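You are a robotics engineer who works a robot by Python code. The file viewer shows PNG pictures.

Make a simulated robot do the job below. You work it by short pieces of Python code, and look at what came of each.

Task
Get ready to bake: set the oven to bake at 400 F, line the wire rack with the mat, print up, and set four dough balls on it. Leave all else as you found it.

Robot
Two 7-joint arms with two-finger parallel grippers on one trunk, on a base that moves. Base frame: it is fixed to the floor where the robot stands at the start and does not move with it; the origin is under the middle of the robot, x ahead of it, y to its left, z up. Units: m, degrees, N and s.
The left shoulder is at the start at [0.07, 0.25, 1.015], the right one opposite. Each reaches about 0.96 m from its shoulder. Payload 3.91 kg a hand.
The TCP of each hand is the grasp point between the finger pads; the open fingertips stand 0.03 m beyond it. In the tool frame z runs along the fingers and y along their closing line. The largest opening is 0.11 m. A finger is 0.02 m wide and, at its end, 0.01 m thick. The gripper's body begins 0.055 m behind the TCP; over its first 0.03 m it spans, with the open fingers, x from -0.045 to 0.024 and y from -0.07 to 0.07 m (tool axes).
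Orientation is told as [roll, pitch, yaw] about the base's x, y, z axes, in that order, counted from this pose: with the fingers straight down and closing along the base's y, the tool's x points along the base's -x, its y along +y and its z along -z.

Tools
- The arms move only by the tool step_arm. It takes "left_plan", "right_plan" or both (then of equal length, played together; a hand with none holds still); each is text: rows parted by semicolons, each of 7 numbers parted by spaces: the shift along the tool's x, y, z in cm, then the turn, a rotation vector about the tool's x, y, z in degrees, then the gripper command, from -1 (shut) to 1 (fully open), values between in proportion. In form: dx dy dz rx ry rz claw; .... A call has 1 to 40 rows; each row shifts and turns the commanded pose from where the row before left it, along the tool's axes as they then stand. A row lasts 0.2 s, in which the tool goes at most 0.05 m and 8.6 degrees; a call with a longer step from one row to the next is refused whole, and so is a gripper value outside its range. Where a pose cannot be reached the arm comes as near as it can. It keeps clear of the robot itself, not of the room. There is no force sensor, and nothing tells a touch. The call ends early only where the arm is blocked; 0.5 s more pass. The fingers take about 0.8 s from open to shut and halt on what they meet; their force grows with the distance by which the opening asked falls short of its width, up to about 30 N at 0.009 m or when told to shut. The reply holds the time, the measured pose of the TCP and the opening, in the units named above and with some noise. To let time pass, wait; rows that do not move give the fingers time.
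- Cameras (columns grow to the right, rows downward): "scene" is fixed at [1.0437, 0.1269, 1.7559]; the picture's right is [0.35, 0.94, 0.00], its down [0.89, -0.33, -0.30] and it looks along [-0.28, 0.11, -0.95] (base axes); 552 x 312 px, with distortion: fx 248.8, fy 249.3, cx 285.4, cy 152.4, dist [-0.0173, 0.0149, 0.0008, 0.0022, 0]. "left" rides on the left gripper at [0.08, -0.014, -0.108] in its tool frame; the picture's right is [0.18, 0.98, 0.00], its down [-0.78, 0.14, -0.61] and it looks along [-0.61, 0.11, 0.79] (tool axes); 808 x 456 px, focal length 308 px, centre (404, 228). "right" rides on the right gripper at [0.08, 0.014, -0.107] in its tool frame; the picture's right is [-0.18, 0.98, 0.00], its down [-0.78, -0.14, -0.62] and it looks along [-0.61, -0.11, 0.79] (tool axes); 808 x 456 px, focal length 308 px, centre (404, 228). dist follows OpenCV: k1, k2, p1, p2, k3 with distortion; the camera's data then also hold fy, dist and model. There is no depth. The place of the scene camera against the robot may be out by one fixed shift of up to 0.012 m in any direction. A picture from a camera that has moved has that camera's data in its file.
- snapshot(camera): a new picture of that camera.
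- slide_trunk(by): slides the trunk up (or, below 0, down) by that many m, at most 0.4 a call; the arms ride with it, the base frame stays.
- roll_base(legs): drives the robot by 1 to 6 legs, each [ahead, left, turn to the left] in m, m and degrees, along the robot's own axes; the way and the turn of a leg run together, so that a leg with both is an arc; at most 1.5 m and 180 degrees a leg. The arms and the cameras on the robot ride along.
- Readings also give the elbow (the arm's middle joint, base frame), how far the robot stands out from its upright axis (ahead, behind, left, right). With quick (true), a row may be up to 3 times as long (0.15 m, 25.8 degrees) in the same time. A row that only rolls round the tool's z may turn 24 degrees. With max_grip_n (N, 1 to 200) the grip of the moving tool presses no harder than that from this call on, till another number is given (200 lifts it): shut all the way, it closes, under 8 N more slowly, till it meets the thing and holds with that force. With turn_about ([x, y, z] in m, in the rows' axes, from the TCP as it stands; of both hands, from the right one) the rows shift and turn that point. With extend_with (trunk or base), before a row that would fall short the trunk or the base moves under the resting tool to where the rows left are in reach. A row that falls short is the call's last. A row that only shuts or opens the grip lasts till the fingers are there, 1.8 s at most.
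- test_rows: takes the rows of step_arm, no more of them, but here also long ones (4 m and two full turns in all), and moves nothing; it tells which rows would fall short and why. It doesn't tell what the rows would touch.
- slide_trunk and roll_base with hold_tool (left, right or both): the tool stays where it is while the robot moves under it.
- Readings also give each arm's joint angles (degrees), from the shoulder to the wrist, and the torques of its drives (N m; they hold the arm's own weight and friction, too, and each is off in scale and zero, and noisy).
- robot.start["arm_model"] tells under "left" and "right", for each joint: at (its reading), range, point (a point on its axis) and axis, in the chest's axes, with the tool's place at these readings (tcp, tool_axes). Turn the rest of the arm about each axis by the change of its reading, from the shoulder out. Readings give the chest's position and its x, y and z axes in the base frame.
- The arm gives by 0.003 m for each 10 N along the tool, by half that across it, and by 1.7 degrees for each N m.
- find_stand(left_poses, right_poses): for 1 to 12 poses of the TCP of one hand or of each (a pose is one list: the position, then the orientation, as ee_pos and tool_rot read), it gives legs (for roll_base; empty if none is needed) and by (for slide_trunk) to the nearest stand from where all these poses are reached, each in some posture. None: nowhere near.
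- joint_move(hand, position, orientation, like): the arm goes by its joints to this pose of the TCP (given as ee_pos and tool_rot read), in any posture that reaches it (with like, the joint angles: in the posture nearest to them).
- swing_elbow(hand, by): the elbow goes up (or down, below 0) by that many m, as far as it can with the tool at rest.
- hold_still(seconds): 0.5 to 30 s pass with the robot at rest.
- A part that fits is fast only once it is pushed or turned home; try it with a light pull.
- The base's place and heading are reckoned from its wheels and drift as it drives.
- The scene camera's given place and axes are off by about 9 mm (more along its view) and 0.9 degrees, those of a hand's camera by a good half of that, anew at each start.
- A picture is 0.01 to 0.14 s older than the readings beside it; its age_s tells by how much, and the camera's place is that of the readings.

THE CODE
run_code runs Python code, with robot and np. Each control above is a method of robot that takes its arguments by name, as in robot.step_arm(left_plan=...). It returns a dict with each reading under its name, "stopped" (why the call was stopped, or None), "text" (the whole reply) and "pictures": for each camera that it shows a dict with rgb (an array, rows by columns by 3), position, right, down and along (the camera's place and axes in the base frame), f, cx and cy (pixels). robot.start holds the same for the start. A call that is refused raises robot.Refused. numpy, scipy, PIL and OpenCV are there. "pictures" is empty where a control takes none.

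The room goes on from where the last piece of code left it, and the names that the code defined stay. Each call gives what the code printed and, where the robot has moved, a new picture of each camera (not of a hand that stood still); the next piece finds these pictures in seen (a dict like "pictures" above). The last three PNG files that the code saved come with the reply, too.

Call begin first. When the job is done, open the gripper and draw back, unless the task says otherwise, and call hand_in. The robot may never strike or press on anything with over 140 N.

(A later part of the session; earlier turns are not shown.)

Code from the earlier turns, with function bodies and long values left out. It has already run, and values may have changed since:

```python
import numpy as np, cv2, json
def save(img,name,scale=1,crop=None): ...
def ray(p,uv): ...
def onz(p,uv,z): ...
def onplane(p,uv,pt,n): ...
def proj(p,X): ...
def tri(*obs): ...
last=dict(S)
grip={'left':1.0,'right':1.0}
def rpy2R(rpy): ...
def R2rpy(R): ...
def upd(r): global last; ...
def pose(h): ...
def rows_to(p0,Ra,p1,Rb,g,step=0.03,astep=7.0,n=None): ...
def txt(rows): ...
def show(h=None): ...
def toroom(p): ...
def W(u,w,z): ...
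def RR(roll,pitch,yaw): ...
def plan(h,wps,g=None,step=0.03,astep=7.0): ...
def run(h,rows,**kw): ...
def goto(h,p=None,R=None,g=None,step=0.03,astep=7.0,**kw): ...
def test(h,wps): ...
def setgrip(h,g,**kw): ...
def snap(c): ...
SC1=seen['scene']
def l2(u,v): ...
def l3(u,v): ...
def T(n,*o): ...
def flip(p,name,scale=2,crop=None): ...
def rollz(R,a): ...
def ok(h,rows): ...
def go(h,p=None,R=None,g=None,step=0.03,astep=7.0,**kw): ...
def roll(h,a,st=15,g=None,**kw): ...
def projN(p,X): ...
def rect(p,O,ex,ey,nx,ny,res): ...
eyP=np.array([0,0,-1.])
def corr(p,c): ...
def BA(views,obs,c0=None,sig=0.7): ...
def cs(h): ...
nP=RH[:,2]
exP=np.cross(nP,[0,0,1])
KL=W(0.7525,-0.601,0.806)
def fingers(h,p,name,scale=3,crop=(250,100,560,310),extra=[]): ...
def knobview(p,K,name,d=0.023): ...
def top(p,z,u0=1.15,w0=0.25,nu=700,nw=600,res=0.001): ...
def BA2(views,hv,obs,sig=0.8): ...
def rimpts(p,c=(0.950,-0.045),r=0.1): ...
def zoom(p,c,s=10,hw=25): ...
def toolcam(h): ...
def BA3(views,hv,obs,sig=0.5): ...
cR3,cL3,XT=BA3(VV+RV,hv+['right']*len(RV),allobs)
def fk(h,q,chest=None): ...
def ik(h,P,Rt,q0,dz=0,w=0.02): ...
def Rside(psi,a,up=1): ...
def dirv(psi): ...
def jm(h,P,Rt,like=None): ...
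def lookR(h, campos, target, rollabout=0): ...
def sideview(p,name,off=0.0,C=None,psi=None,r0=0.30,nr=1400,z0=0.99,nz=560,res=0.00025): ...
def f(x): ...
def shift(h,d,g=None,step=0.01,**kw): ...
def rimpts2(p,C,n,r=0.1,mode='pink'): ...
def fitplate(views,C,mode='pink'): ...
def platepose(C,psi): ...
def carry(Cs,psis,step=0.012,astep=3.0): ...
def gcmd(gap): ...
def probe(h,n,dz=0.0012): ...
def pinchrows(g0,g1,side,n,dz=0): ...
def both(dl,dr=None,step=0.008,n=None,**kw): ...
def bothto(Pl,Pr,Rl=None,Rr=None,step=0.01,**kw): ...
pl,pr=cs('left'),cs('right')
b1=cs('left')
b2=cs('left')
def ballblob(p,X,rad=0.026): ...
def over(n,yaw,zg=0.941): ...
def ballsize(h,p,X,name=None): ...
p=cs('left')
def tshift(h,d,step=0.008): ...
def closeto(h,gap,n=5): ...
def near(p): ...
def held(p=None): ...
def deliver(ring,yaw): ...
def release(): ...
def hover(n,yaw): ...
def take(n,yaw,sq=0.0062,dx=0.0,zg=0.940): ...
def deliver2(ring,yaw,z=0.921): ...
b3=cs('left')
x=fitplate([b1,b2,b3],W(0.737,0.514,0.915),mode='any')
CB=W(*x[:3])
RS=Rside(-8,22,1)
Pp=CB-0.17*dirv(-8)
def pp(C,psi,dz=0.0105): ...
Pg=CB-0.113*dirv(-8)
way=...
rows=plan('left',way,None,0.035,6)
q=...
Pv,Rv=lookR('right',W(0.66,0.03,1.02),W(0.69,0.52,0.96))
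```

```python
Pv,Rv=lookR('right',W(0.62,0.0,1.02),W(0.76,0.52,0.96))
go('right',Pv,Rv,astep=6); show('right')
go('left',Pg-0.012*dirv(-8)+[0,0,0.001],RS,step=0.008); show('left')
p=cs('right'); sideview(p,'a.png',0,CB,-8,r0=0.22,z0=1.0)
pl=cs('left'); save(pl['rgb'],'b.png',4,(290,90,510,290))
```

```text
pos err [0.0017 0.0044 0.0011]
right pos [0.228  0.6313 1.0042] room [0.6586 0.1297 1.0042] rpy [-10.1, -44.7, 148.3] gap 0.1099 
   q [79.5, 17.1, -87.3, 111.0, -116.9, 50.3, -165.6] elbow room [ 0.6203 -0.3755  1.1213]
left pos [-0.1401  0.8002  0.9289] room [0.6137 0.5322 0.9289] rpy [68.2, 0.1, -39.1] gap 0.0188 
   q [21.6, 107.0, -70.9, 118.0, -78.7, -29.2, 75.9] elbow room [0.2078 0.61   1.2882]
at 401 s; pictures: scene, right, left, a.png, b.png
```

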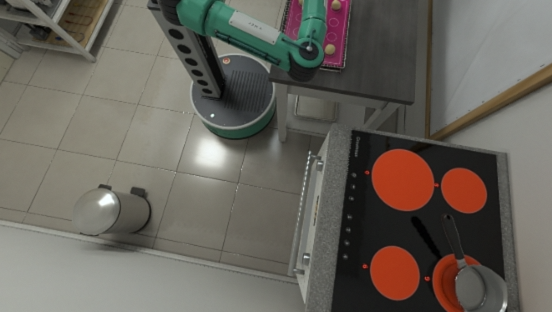

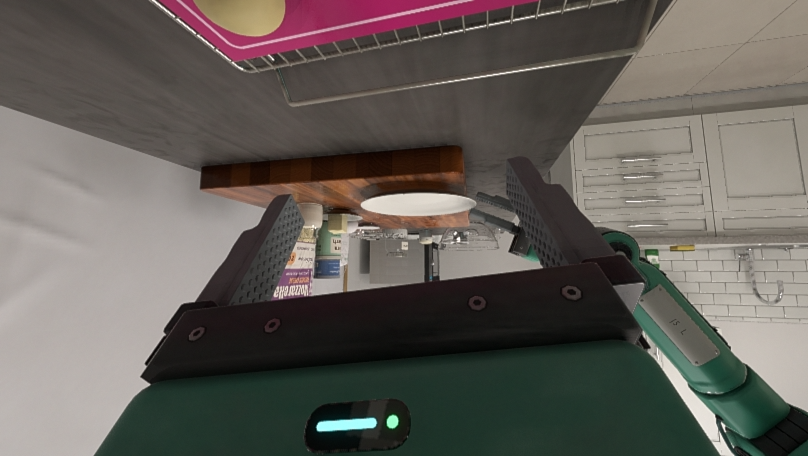

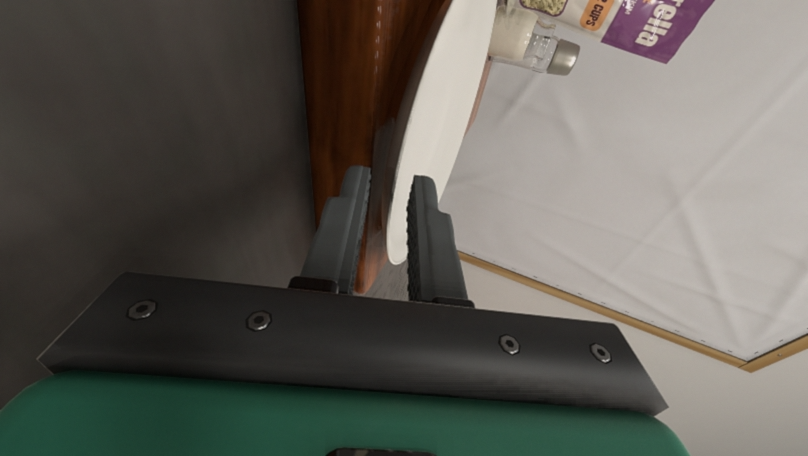

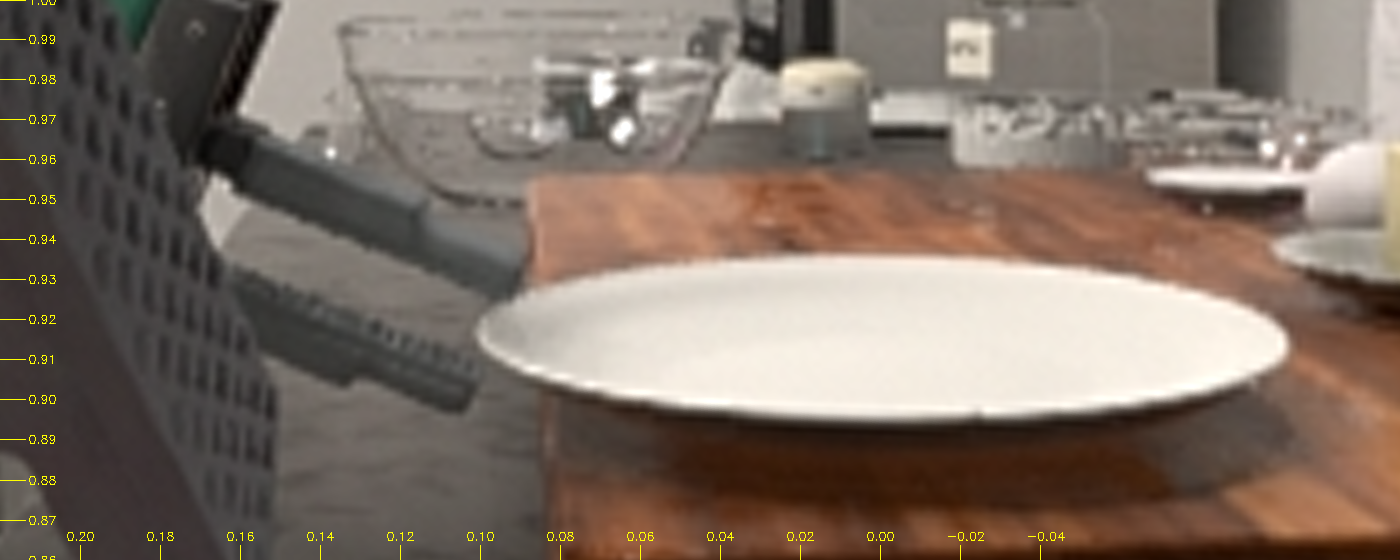

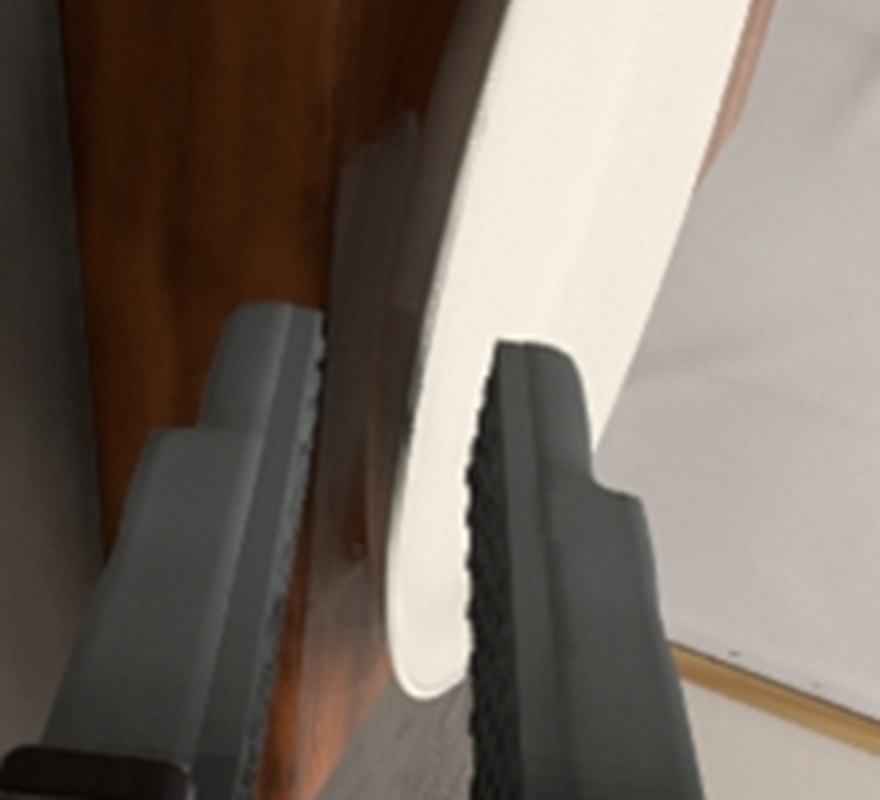

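```python
shift('left',0.014*dirv(-8)+np.array([0,0,-0.001]),step=0.004)
p=cs('right'); a=sideview(p,None,0,CB,-8,r0=0.22,z0=1.0)
run('left',[[0,-0.04,0,0,0,0,g] for g in np.linspace(grip['left'],-1,8)[1:]]+[[0,0,0,0,0,0,-1]]*3,max_grip_n=200); show('left')
PG,RG=pose('left')
shift('left',[0,0,0.02],step=0.004); show('left')
p=cs('right'); b=sideview(p,None,0,CB,-8,r0=0.22,z0=1.0); save(np.vstack([a,b]),'a.png')
```

```text
left pos [-0.1316  0.809   0.9243] room [0.6257 0.5295 0.9243] rpy [67.4, 0.1, -39.0] gap 0.0041 
   q [21.7, 105.4, -69.2, 117.2, -76.1, -26.9, 73.5] elbow room [0.2119 0.6109 1.2748]
left pos [-0.1314  0.8094  0.9452] room [0.6261 0.5295 0.9452] rpy [68.2, 0.1, -38.9] gap 0.0038 
   q [22.5, 107.8, -68.6, 118.7, -76.4, -26.3, 75.1] elbow room [0.1998 0.6094 1.291 ]
at 408 s; pictures: scene, left, a.png
```

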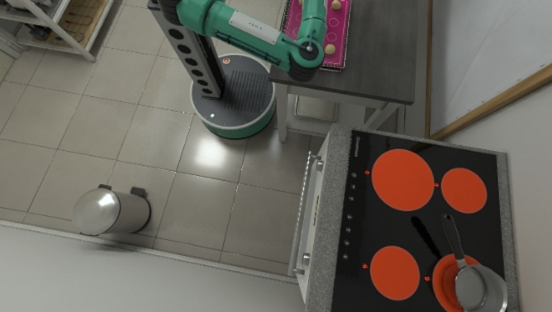

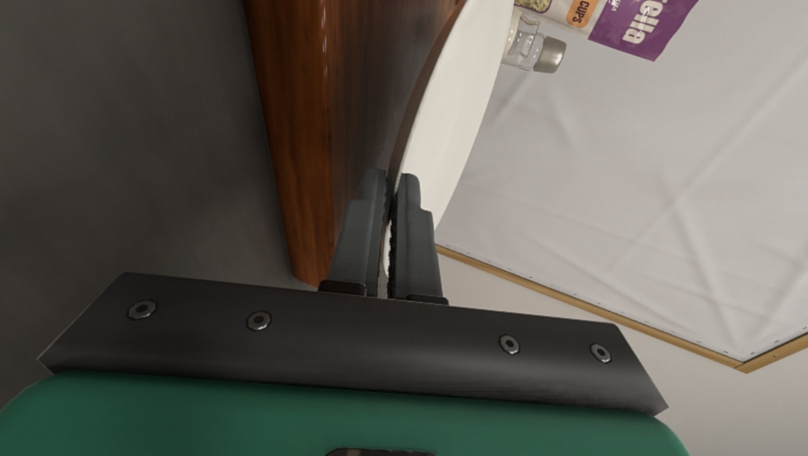

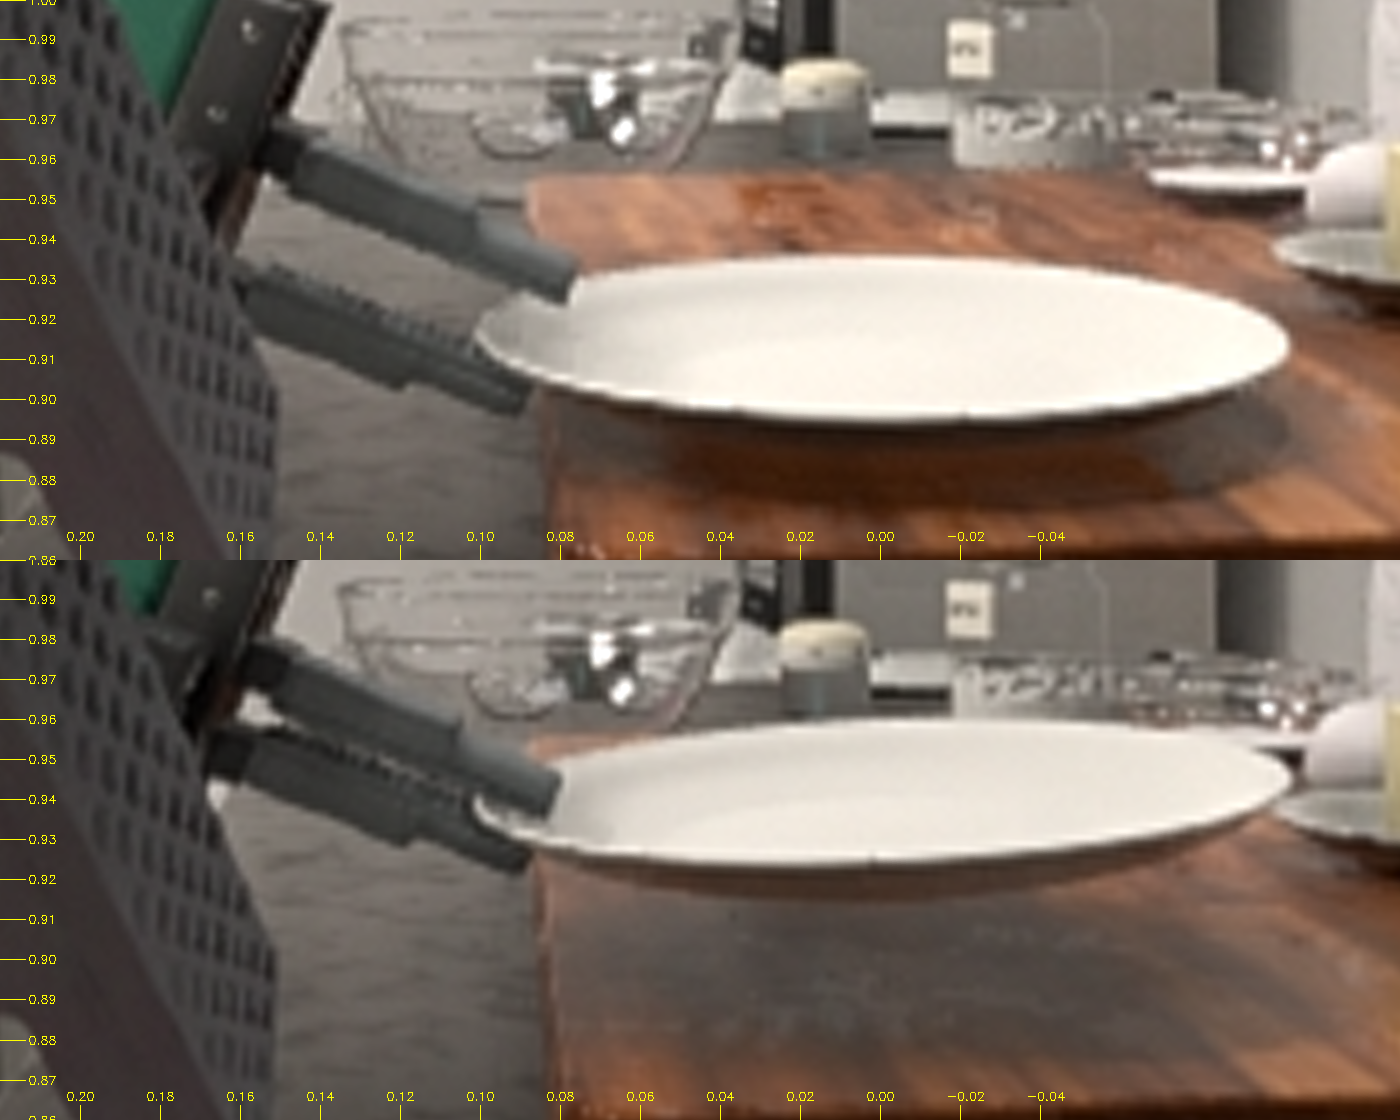

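```python
Pv,Rv=lookR('right',W(0.58,-0.13,1.01),W(0.89,0.05,0.95))
go('right',Pv,Rv,astep=6); show('right')
def pp(C,psi,a=24.5):
    return np.array(C)-0.112*dirv(psi)+[0,0,0.0075],Rside(psi,a,1)
def carry2(ws,step=0.012,astep=2.5):
    rows=plan('left',ws,-1,step,astep)
    if not ok('left',rows): raise Exception('reach')
    run('left',rows); show('left')
carry2([pp(W(0.737,0.514,0.985),-8),pp(W(0.80,0.36,0.985),-22)])
carry2([pp(W(0.89,0.24,0.985),-33)])
```

```text
right pos [0.4118 0.56   0.9855] room [ 0.6921 -0.0646  0.9855] rpy [-9.4, -41.8, 103.2] gap 0.1099 
   q [74.5, 36.7, -84.8, 128.2, -140.4, 73.7, -125.8] elbow room [ 0.5627 -0.5004  1.1051]
left pos [0.0137 0.8041 0.9935] room [0.6963 0.4024 0.9935] rpy [65.1, 0.1, -53.1] gap 0.0038 
   q [-2.7, 103.8, -27.6, 123.5, -46.5, -11.5, 45.9] elbow room [0.261  0.6139 1.2749]
left pos [0.1498 0.8371 0.9911] room [0.7947 0.3027 0.9911] rpy [65.4, 0.2, -63.8] gap 0.0038 
   q [-58.7, 114.1, 31.6, 113.2, -43.8, -9.9, 47.7] elbow room [0.3945 0.5819 1.2664]
at 417 s; pictures: scene, right, left
```

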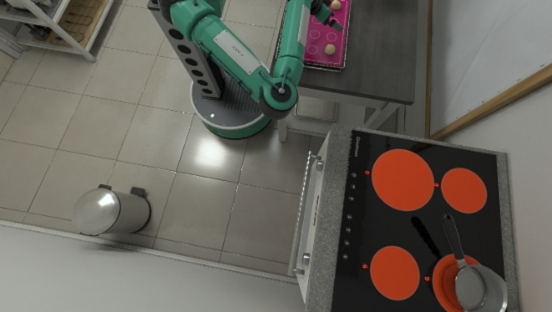

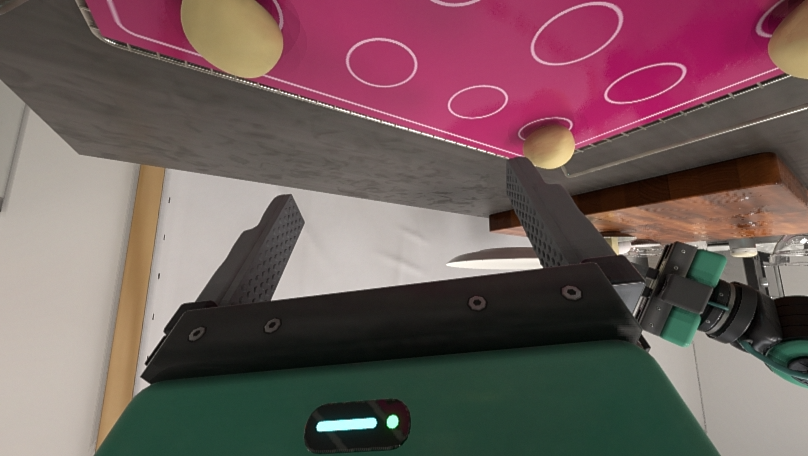

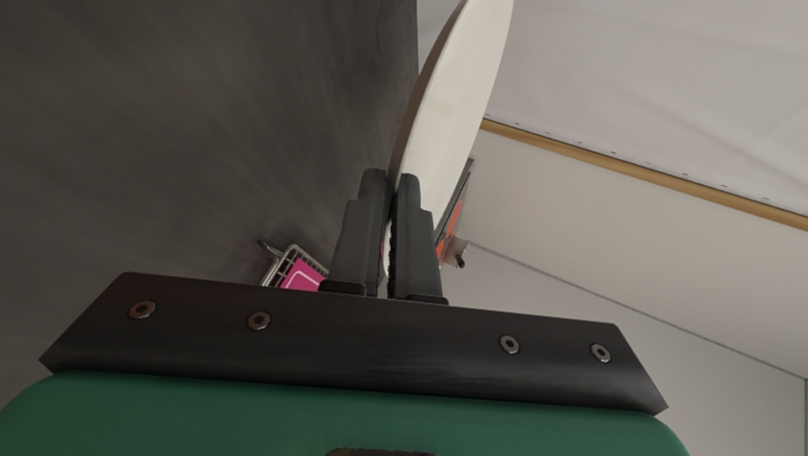

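```python
way=[pp(W(0.945,0.11,0.975),-45),pp(W(0.943,-0.0415,0.96),-65),pp(W(0.943,-0.0415,0.88),-65)]
rows=plan('left',way,-1,0.015,3);print(len(rows),ok('left',rows))
q=last['left_joint angles']
for P,Rt in way:
    q,e,el=ik('left',P,Rt,q);print(q.round(0),round(e,3),el)
```

```text
TEST: left hand would fall short: row 13, 14, 15, 16, 17, 18, 19, 20, 21, 22, 23, 24 (row 13: joint 1, 2 at its end (1 is at the shoulder); short by 0.005 m and 1.0 degrees; another posture of the arm reaches the last pose; with extend_with the robot looks for a place from which the rows are in reach)
24 False
[-65. 138.  32. 100. -85. -17.  99.] 0.001 [0.5208 0.4822 1.3031]
[ -66.  147.   36.   95. -125.  -20.  135.] 6.113 [0.5569 0.4307 1.314 ]
[ -66.  147.   31.   98. -112.  -21.  121.] 11.221 [0.5565 0.4321 1.3126]
at 417 s; pictures: scene
```

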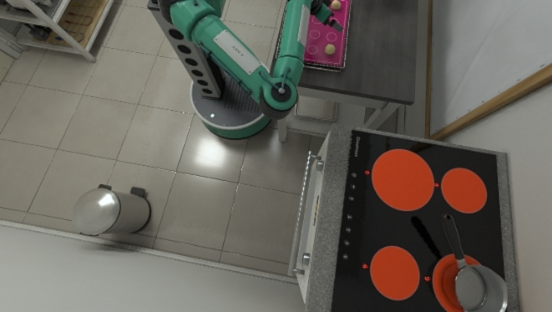

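```python
way=[pp(W(0.85,0.335,0.985),-35)]
for P,Rt in way+[pp(W(0.85,0.335,0.88),-35)]: print(ik('left',P,Rt,last['left_joint angles']))
shift('right',[0,0,0.05],step=0.015)
carry2(way)
```

```text
(array([-36.2895, 108.1497,   5.5985, 108.4649,  46.8739,  14.2644,
       -47.4448]), np.float64(0.0002712793778047842), array([0.328 , 0.6012, 1.2797]))
(array([-59.599 , 120.888 ,   6.2663, 101.454 , -96.8581, -34.0092,
        99.8476]), np.float64(0.0005839902702310735), array([0.4261, 0.5643, 1.2772]))
left pos [0.0509 0.855  0.9919] room [0.7591 0.3967 0.9919] rpy [65.8, -0.3, -66.4] gap 0.0038 
   q [-64.6, 95.8, 43.6, 108.7, -24.1, 11.0, 15.4] elbow room [0.2907 0.6186 1.2051]
at 421 s; pictures: scene, right, left
```

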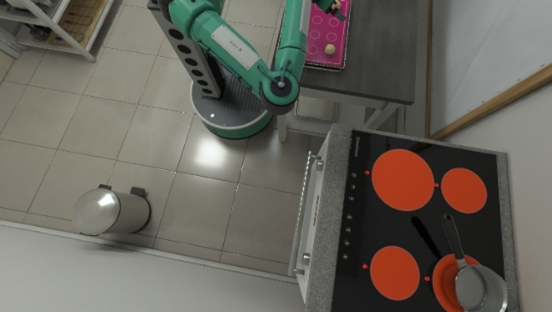

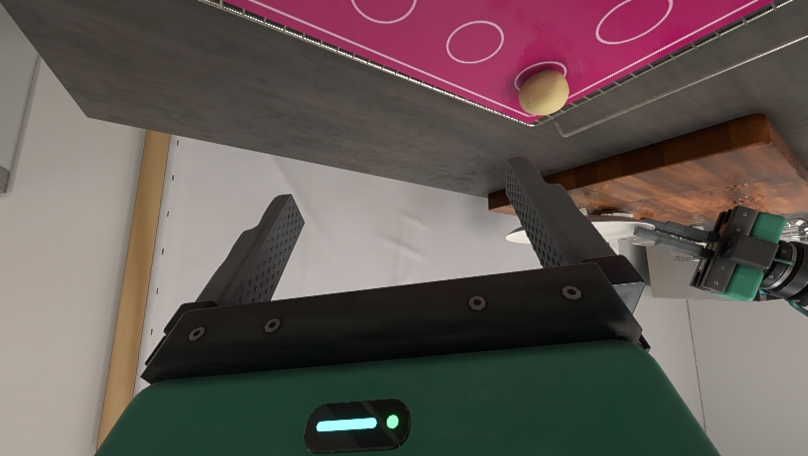

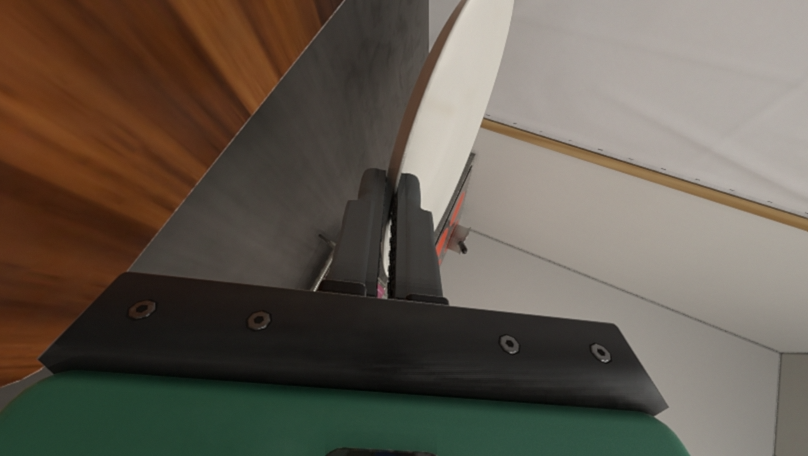

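```python
shift('right',[0,0,0.09],step=0.02)
upd(robot.roll_base(legs=[[0,0,-30]])); show()
P,Rt=pose('left'); print('plate centre',toroom(P+Rt@(Rside(0,24.5,1).T@(0.112*dirv(0)-np.array([0,0,0.0075])))))
```

```text
left pos [0.4126 0.7928 0.992 ] room [0.8921 0.0547 0.992 ] rpy [65.7, -0.3, -95.6] gap 0.0038 
   q [-64.4, 95.7, 43.4, 108.8, -24.5, 11.0, 15.7] elbow room [0.5941 0.4791 1.2041]
right pos [0.584  0.3588 1.1262] room [ 0.6083 -0.3158  1.1262] rpy [-9.4, -41.8, 74.1] gap 0.1099 
   q [88.0, 35.4, -74.8, 128.0, -120.4, 81.5, -128.6] elbow room [ 0.3021 -0.6344  1.1852]
base [0.1126, 0.1312, 29.8] trunk [-0.63, 0.31] out [0.623, 0.29, 0.72, 0.54] t 424.3
plate centre [ 0.9401 -0.0466  0.9849]
at 424 s; pictures: scene, right, left
```

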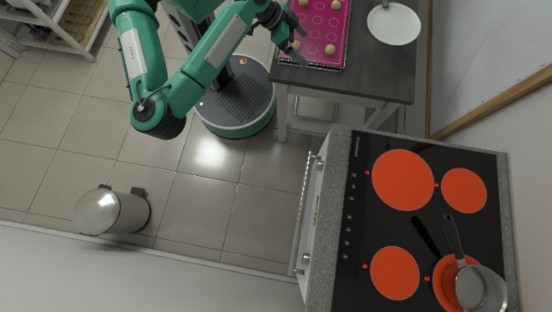

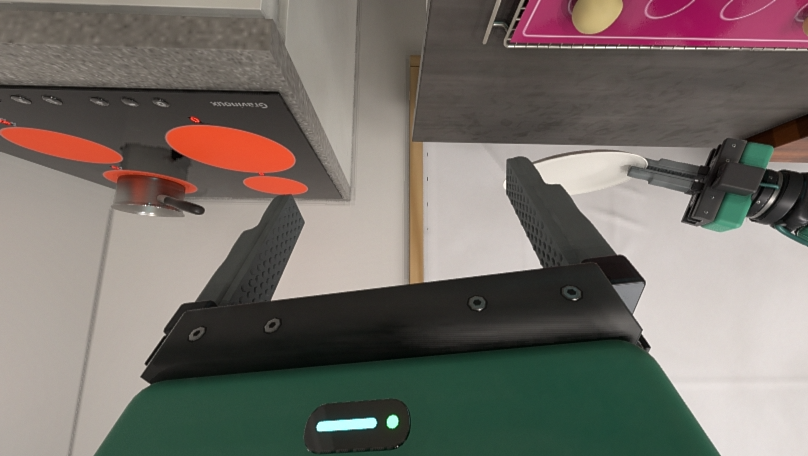

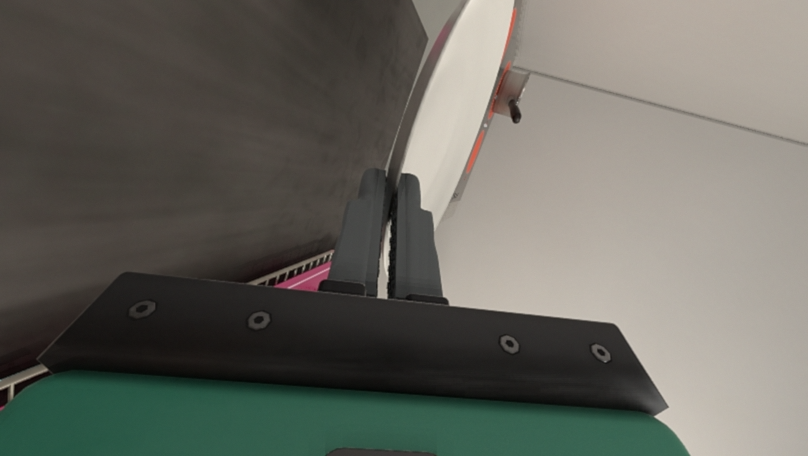

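```python
upd(robot.slide_trunk(by=-0.085))
Pv,Rv=lookR('right',W(0.58,-0.19,1.01),W(0.90,0.03,0.94))
go('right',Pv,Rv,astep=6); show()
p=cs('right'); PC=W(0.9431,-0.0415,0.88); sideview(p,'a.png',0,PC,-65,r0=0.235,z0=0.98)
print('table corner',toroom(onz(corr(seen['right'],cR3),(413,140),0.858)))
print(last['left_joint torques'])
```

```text
left pos [0.4128 0.7936 0.9046] room [0.8929 0.0549 0.9046] rpy [65.8, -0.4, -95.6] gap 0.0038 
   q [-63.5, 96.1, 42.0, 108.6, -21.5, 10.7, 12.9] elbow room [0.5927 0.4768 1.1219]
right pos [0.4536 0.5313 0.983 ] room [ 0.689  -0.1152  0.983 ] rpy [-9.1, -40.8, 106.9] gap 0.1099 
   q [84.0, 10.6, -81.8, 109.2, -118.3, 64.5, -151.8] elbow room [ 0.4306 -0.5203  1.0732]
base [0.1125, 0.1312, 29.9] trunk [-0.545, 0.395] out [0.624, 0.29, 0.72, 0.367] t 428.0
table corner [ 1.0763 -0.2861  0.858 ]
[12.12, 8.44, 10.01, 4.19, 0.72, -0.68, 0.1]
at 428 s; pictures: scene, right, left, a.png
```

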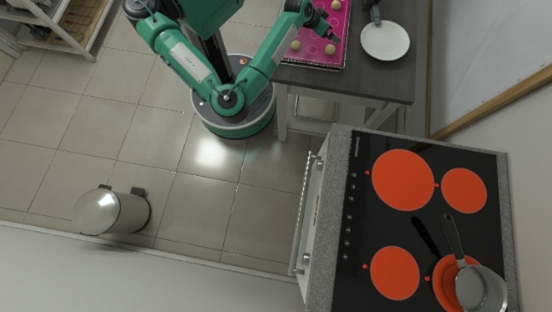

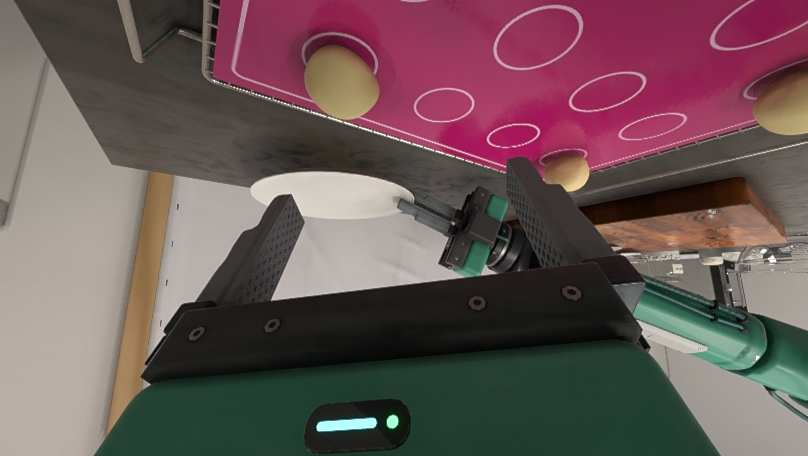

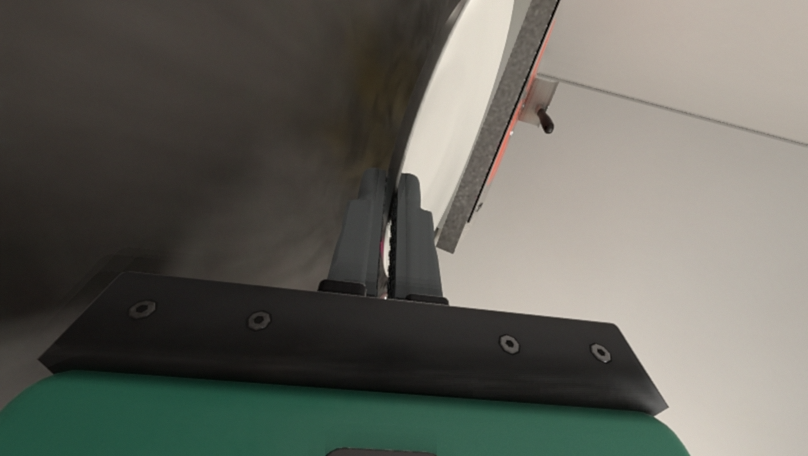

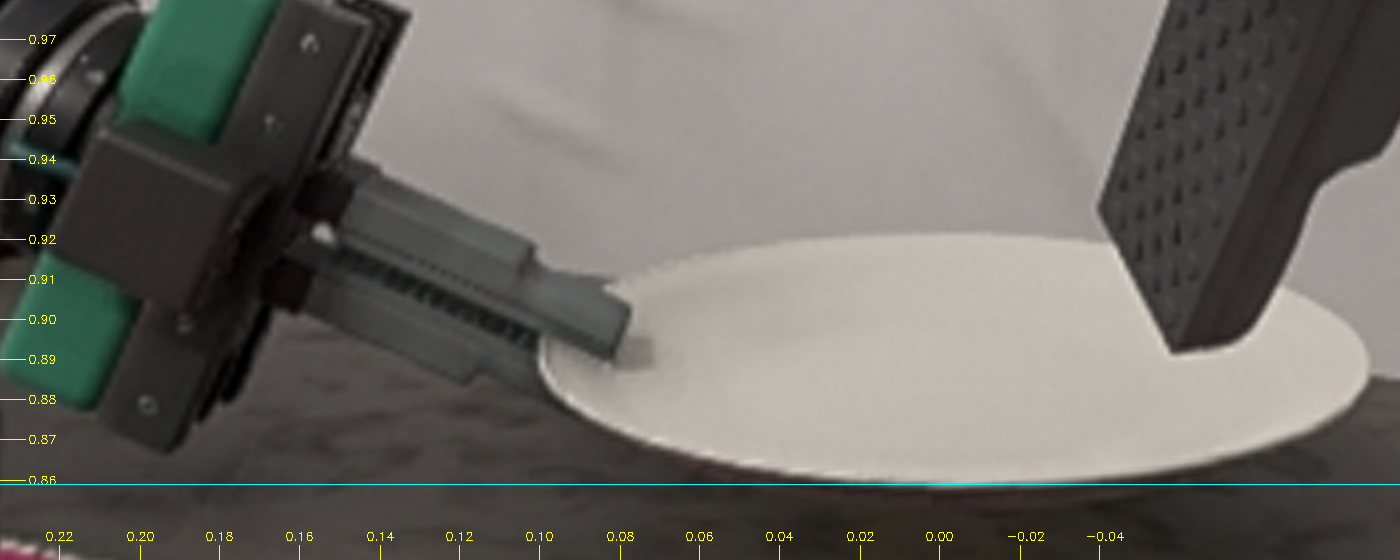

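```python
def sh(h,d,g=None,step=0.004):
    p,R=pose(h);rows=rows_to(p,R,p+np.array(d,float),R,grip[h] if g is None else g,step)
    if not ok(h,rows): raise Exception('reach')
    run(h,rows)
sh('left',W(0.002,0.008,-0.012)); print(last['left_ee_pos'][2],last['left_joint torques'])
for i in range(3):
    sh('left',[0,0,-0.0015]); print(last['left_ee_pos'][2],last['left_tool_rot'],last['left_joint torques'])
show('left')
p=cs('right'); sideview(p,'a.png',0,PC,-65,r0=0.235,z0=0.98)
```

```text
0.8927 [11.6, 6.84, 10.28, 3.64, 0.7, -0.26, 0.1]
0.8919 [65.8, -0.4, -95.6] [11.46, 8.41, 10.52, 3.8, 0.71, -0.3, 0.15]
0.8899 [65.8, -0.4, -95.6] [11.06, 7.02, 10.09, 2.31, 0.69, -0.06, 0.14]
0.8881 [65.7, -0.3, -95.3] [9.17, 6.8, 9.06, 3.98, 1.0, -0.07, -0.01]
left pos [0.4065 0.7978 0.8881] room [0.8932 0.0625 0.8881] rpy [65.7, -0.3, -95.3] gap 0.0038 
   q [-65.9, 96.2, 42.0, 107.3, -10.2, 11.1, 0.5] elbow room [0.5957 0.4746 1.1215]
at 431 s; pictures: scene, left, a.png
```

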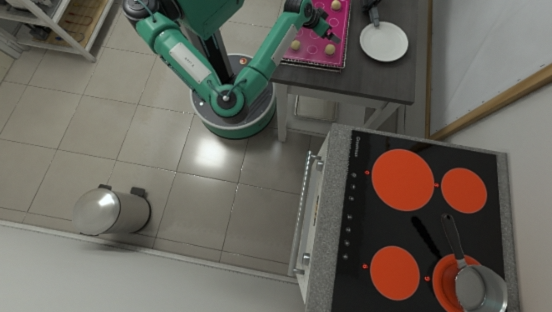

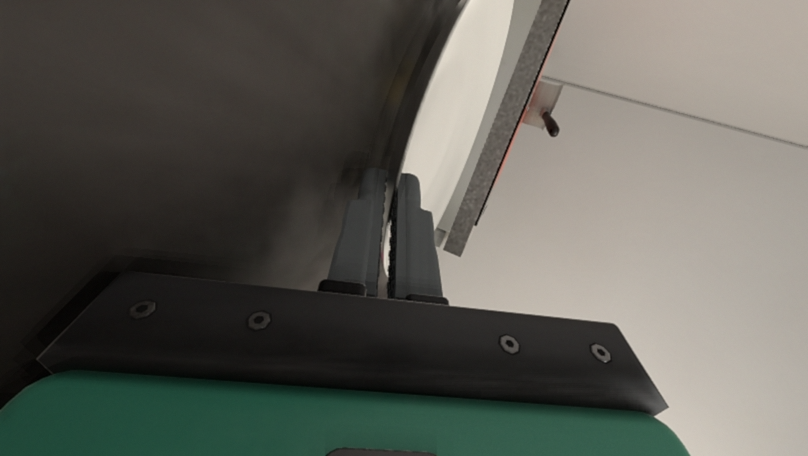

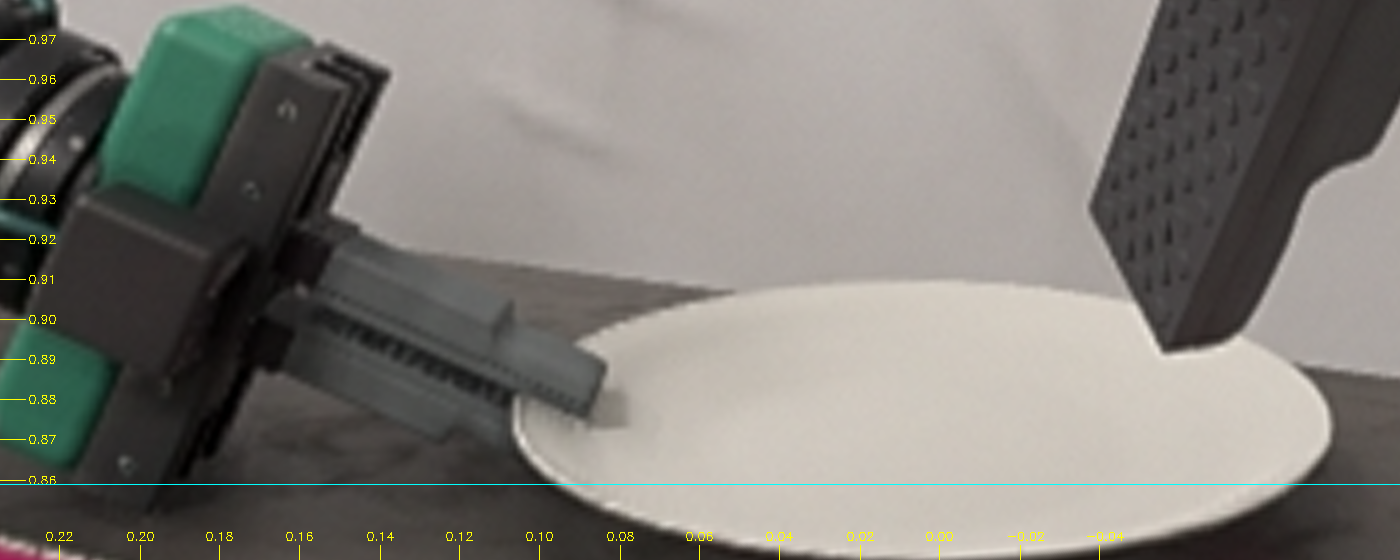

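```python
rows=[[0,0.025,0,0,0,0,g] for g in np.linspace(-0.95,gcmd(0.014),6)]+[[0,0,0,0,0,0,gcmd(0.014)]]
print(ok('left',rows)); run('left',rows); show('left')
pl=cs('left'); save(pl['rgb'],'b.png',4,(290,90,510,290))
sh('left',-0.02*dirv(-65)+np.array([0,0,0.005]),step=0.004)
sh('left',-0.035*dirv(-65)+np.array([0,0,0.02]),step=0.008); show('left')
p=cs('right'); sideview(p,'a.png',0,PC,-65,r0=0.235,z0=0.98)
```

```text
True
left pos [0.4083 0.7996 0.8884] room [0.8957 0.0618 0.8884] rpy [65.7, -0.6, -95.4] gap 0.0143 
   q [-61.2, 97.7, 35.5, 106.8, 1.9, 11.0, -10.7] elbow room [0.5999 0.4686 1.1346]
left pos [0.3523 0.8032 0.9145] room [0.8699 0.1117 0.9145] rpy [65.7, -0.6, -95.4] gap 0.0143 
   q [5.2, 96.3, -31.7, 110.1, 3.3, 15.4, -13.3] elbow room [0.5557 0.5012 1.1654]
at 437 s; pictures: scene, left, b.png, a.png
```

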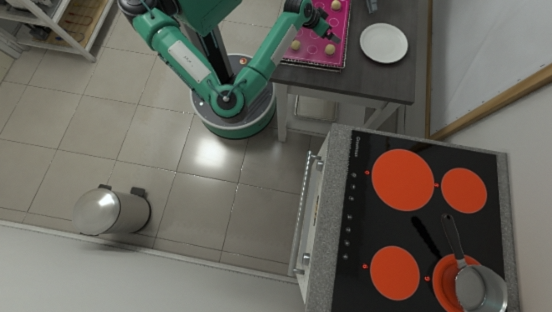

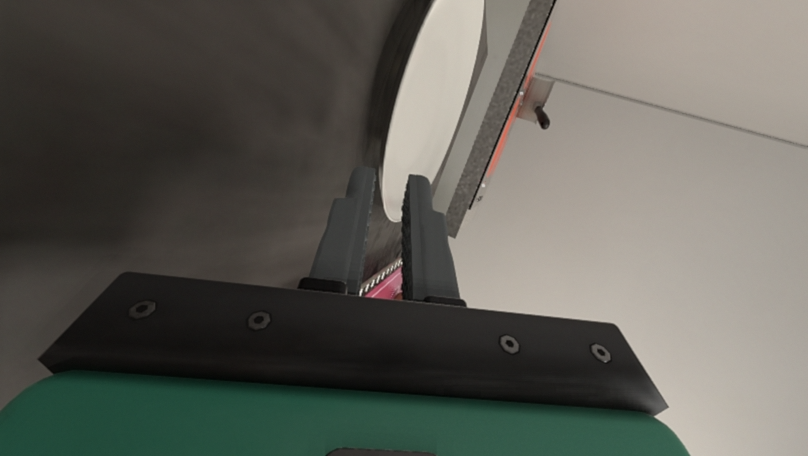

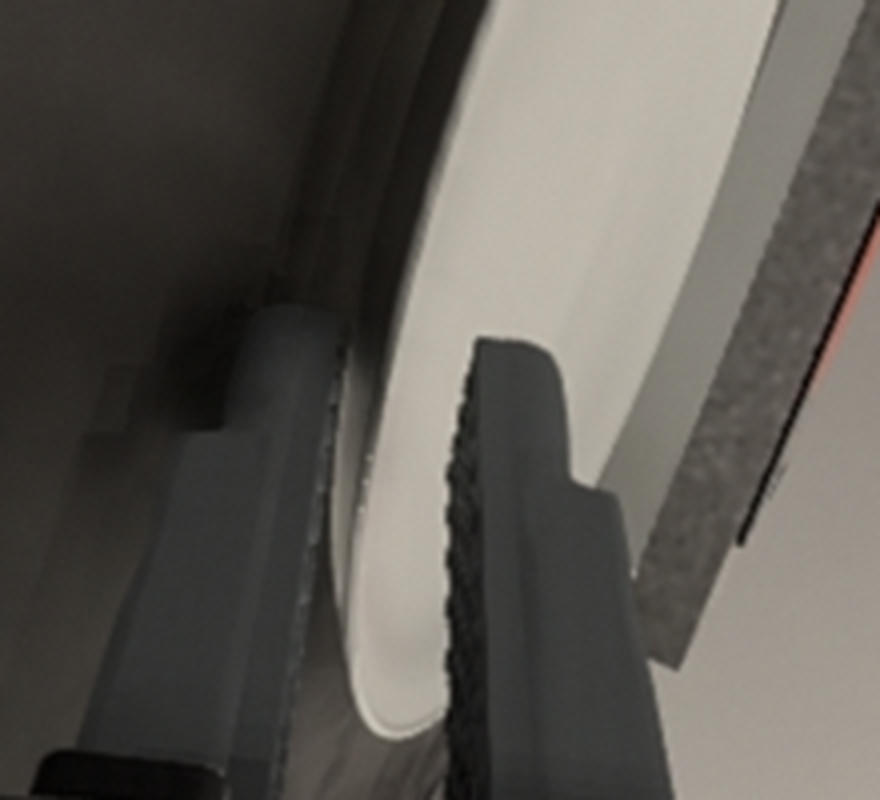

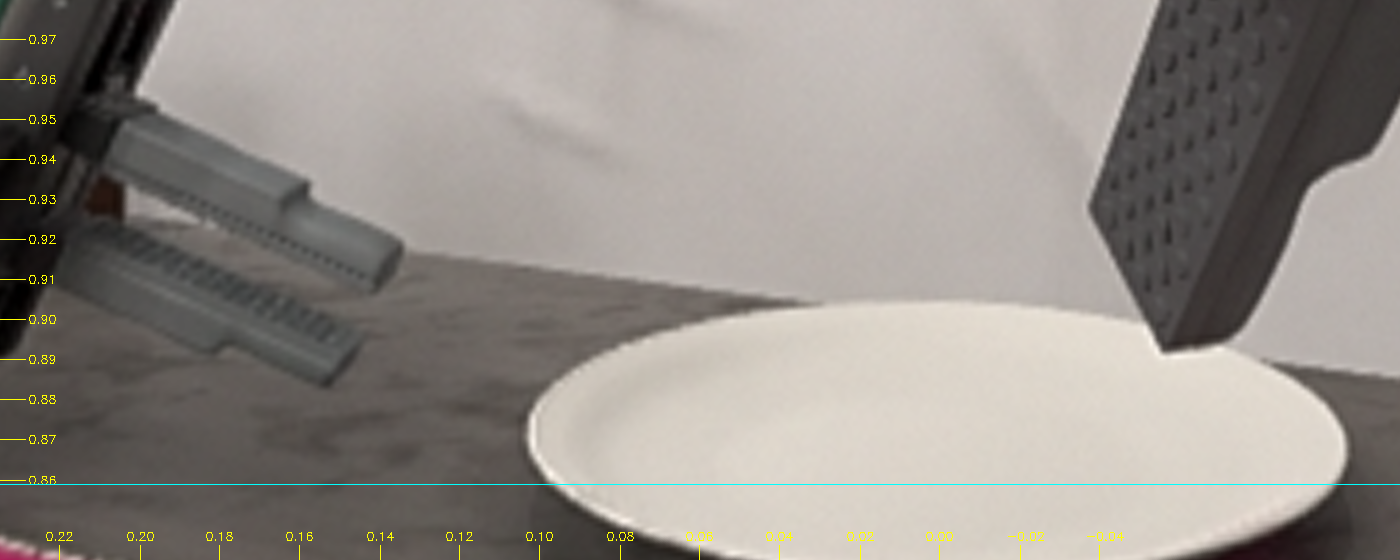

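```python
upd(robot.slide_trunk(by=0.2)); setgrip('left',1.0)
go('right',W(0.62,-0.10,1.13),RR(0,0,5),astep=6); show()
p=cs('right'); save(p['rgb'],'b.png',2.2,(200,0,808,300))
sn=snap('scene'); save(np.hstack([SC1['rgb'][0:130,255:440],sn['rgb'][0:130,255:440]]),'a.png',4.5)
```

```text
left gap 0.11
left pos [0.3531 0.8039 1.1136] room [0.8709 0.1114 1.1136] rpy [65.7, -0.4, -95.4] gap 0.11 
   q [6.1, 96.5, -32.6, 110.4, 3.6, 15.2, -13.8] elbow room [0.5572 0.4981 1.3645]
right pos [0.4047 0.482  1.1308] room [ 0.6216 -0.0986  1.1308] rpy [0.3, -0.2, 63.5] gap 0.1099 
   q [82.4, -2.5, -83.9, 97.8, -96.8, 97.0, -114.0] elbow room [ 0.4735 -0.4388  1.2747]
base [0.1125, 0.1312, 29.9] trunk [-0.764, 0.176] out [0.595, 0.29, 0.721, 0.309] t 444.0
at 444 s; pictures: scene, right, left, b.png, a.png
```

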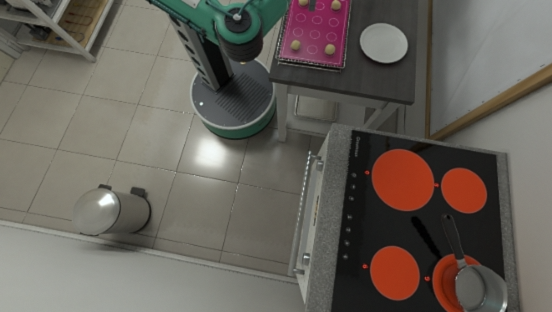

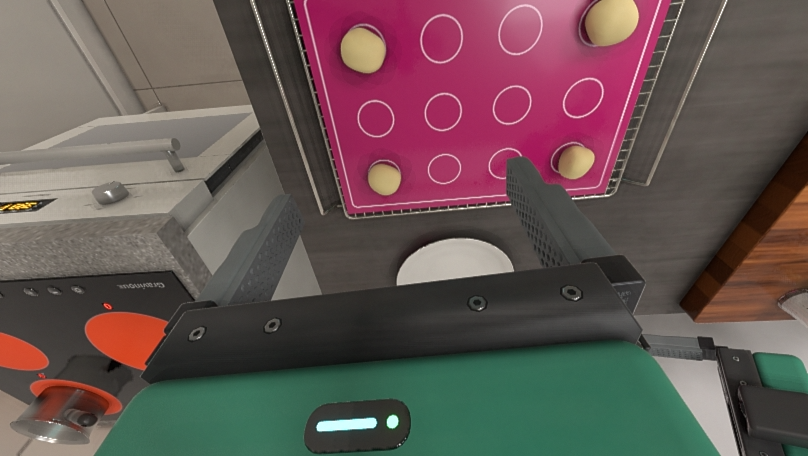

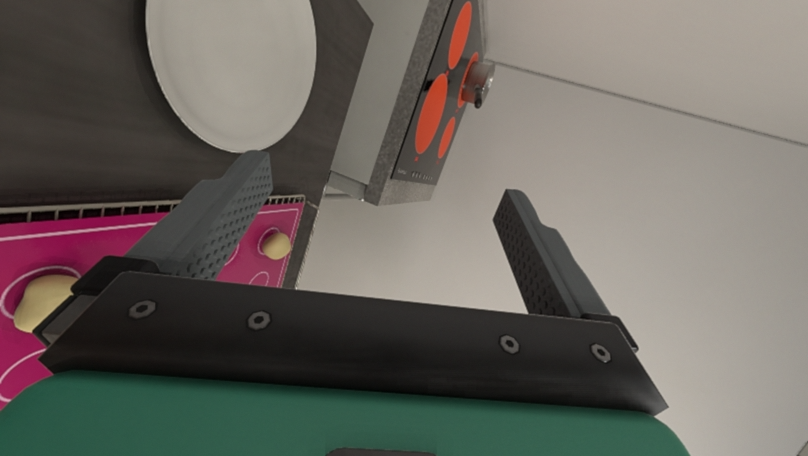

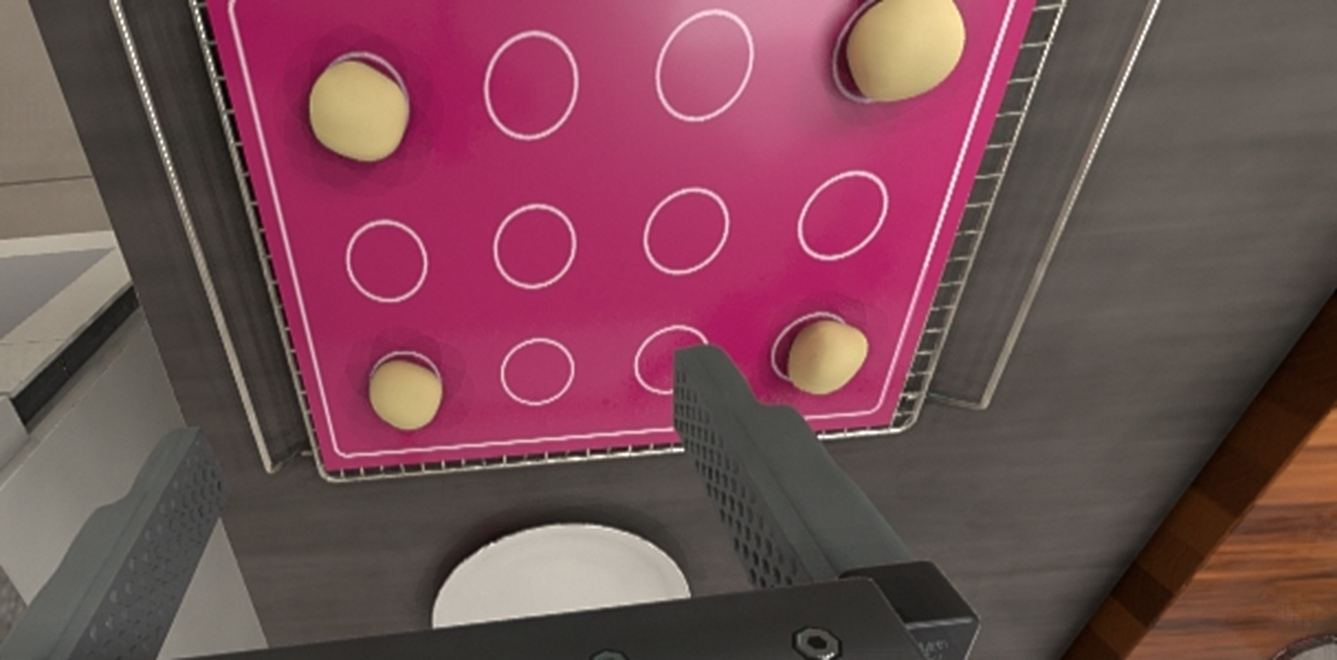

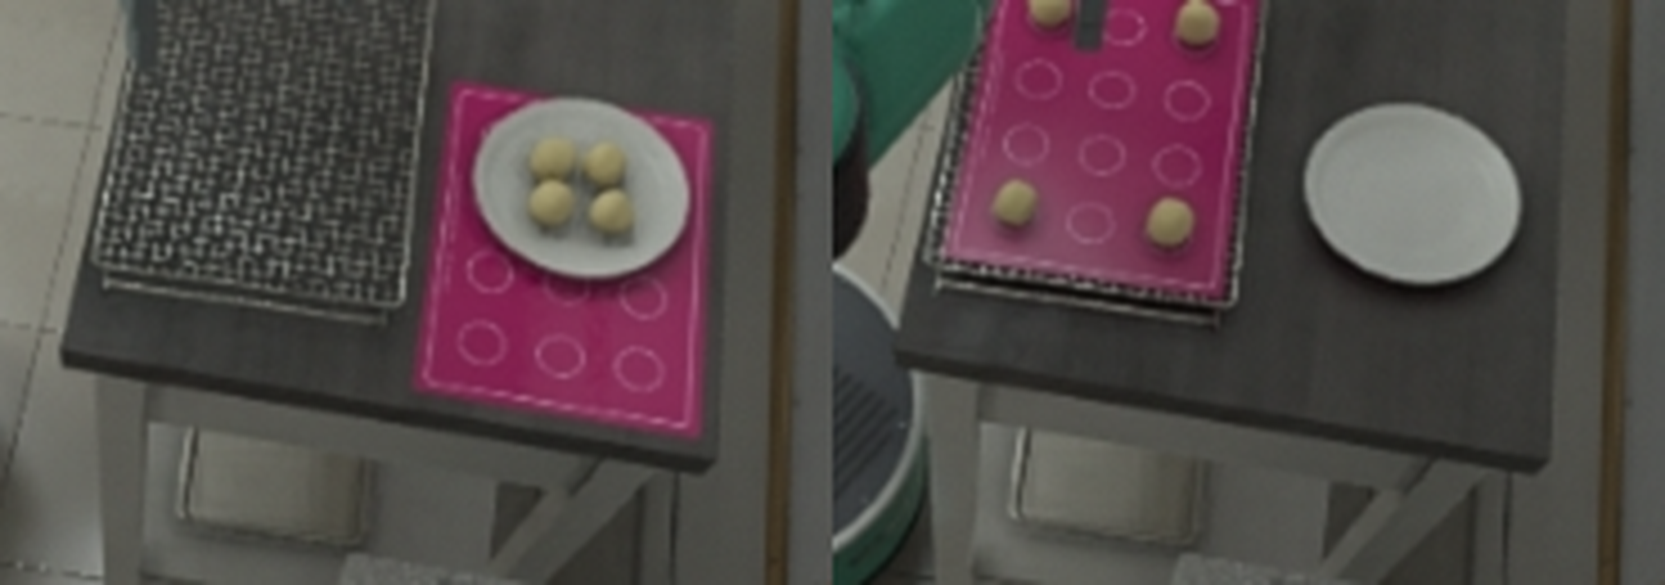

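```python
upd(robot.roll_base(legs=[[-0.12,-0.06,0]]))
Pv,Rv=lookR('right',W(0.36,-0.62,1.10),W(0.75,-0.77,0.88))
go('right',W(0.45,-0.40,1.15),RR(0,-20,-10),astep=6)
go('right',Pv,Rv,astep=6); show()
p=cs('right'); a=rect(p,KL-0.023*nP-0.15*exP-0.06*eyP,exP,eyP,1300,240,0.0005); save(a,'a.png')
```

```text
left pos [0.2784 0.6916 1.1135] room [0.7362 0.1176 1.1135] rpy [65.7, -0.4, -95.4] gap 0.11 
   q [6.2, 96.4, -32.8, 110.1, 3.8, 15.5, -14.0] elbow room [0.4184 0.501  1.364 ]
right pos [0.8096 0.06   1.0379] room [ 0.4684 -0.6631  1.0379] rpy [-4.5, -23.7, 49.5] gap 0.1099 
   q [72.5, 55.2, -82.4, 92.4, -113.0, 62.6, -157.6] elbow room [ 0.0279 -0.6691  1.2553]
base [0.0407, 0.0184, 30.1] trunk [-0.763, 0.177] out [0.729, 0.29, 0.719, 0.642] t 451.8
at 452 s; pictures: scene, right, left, a.png
```

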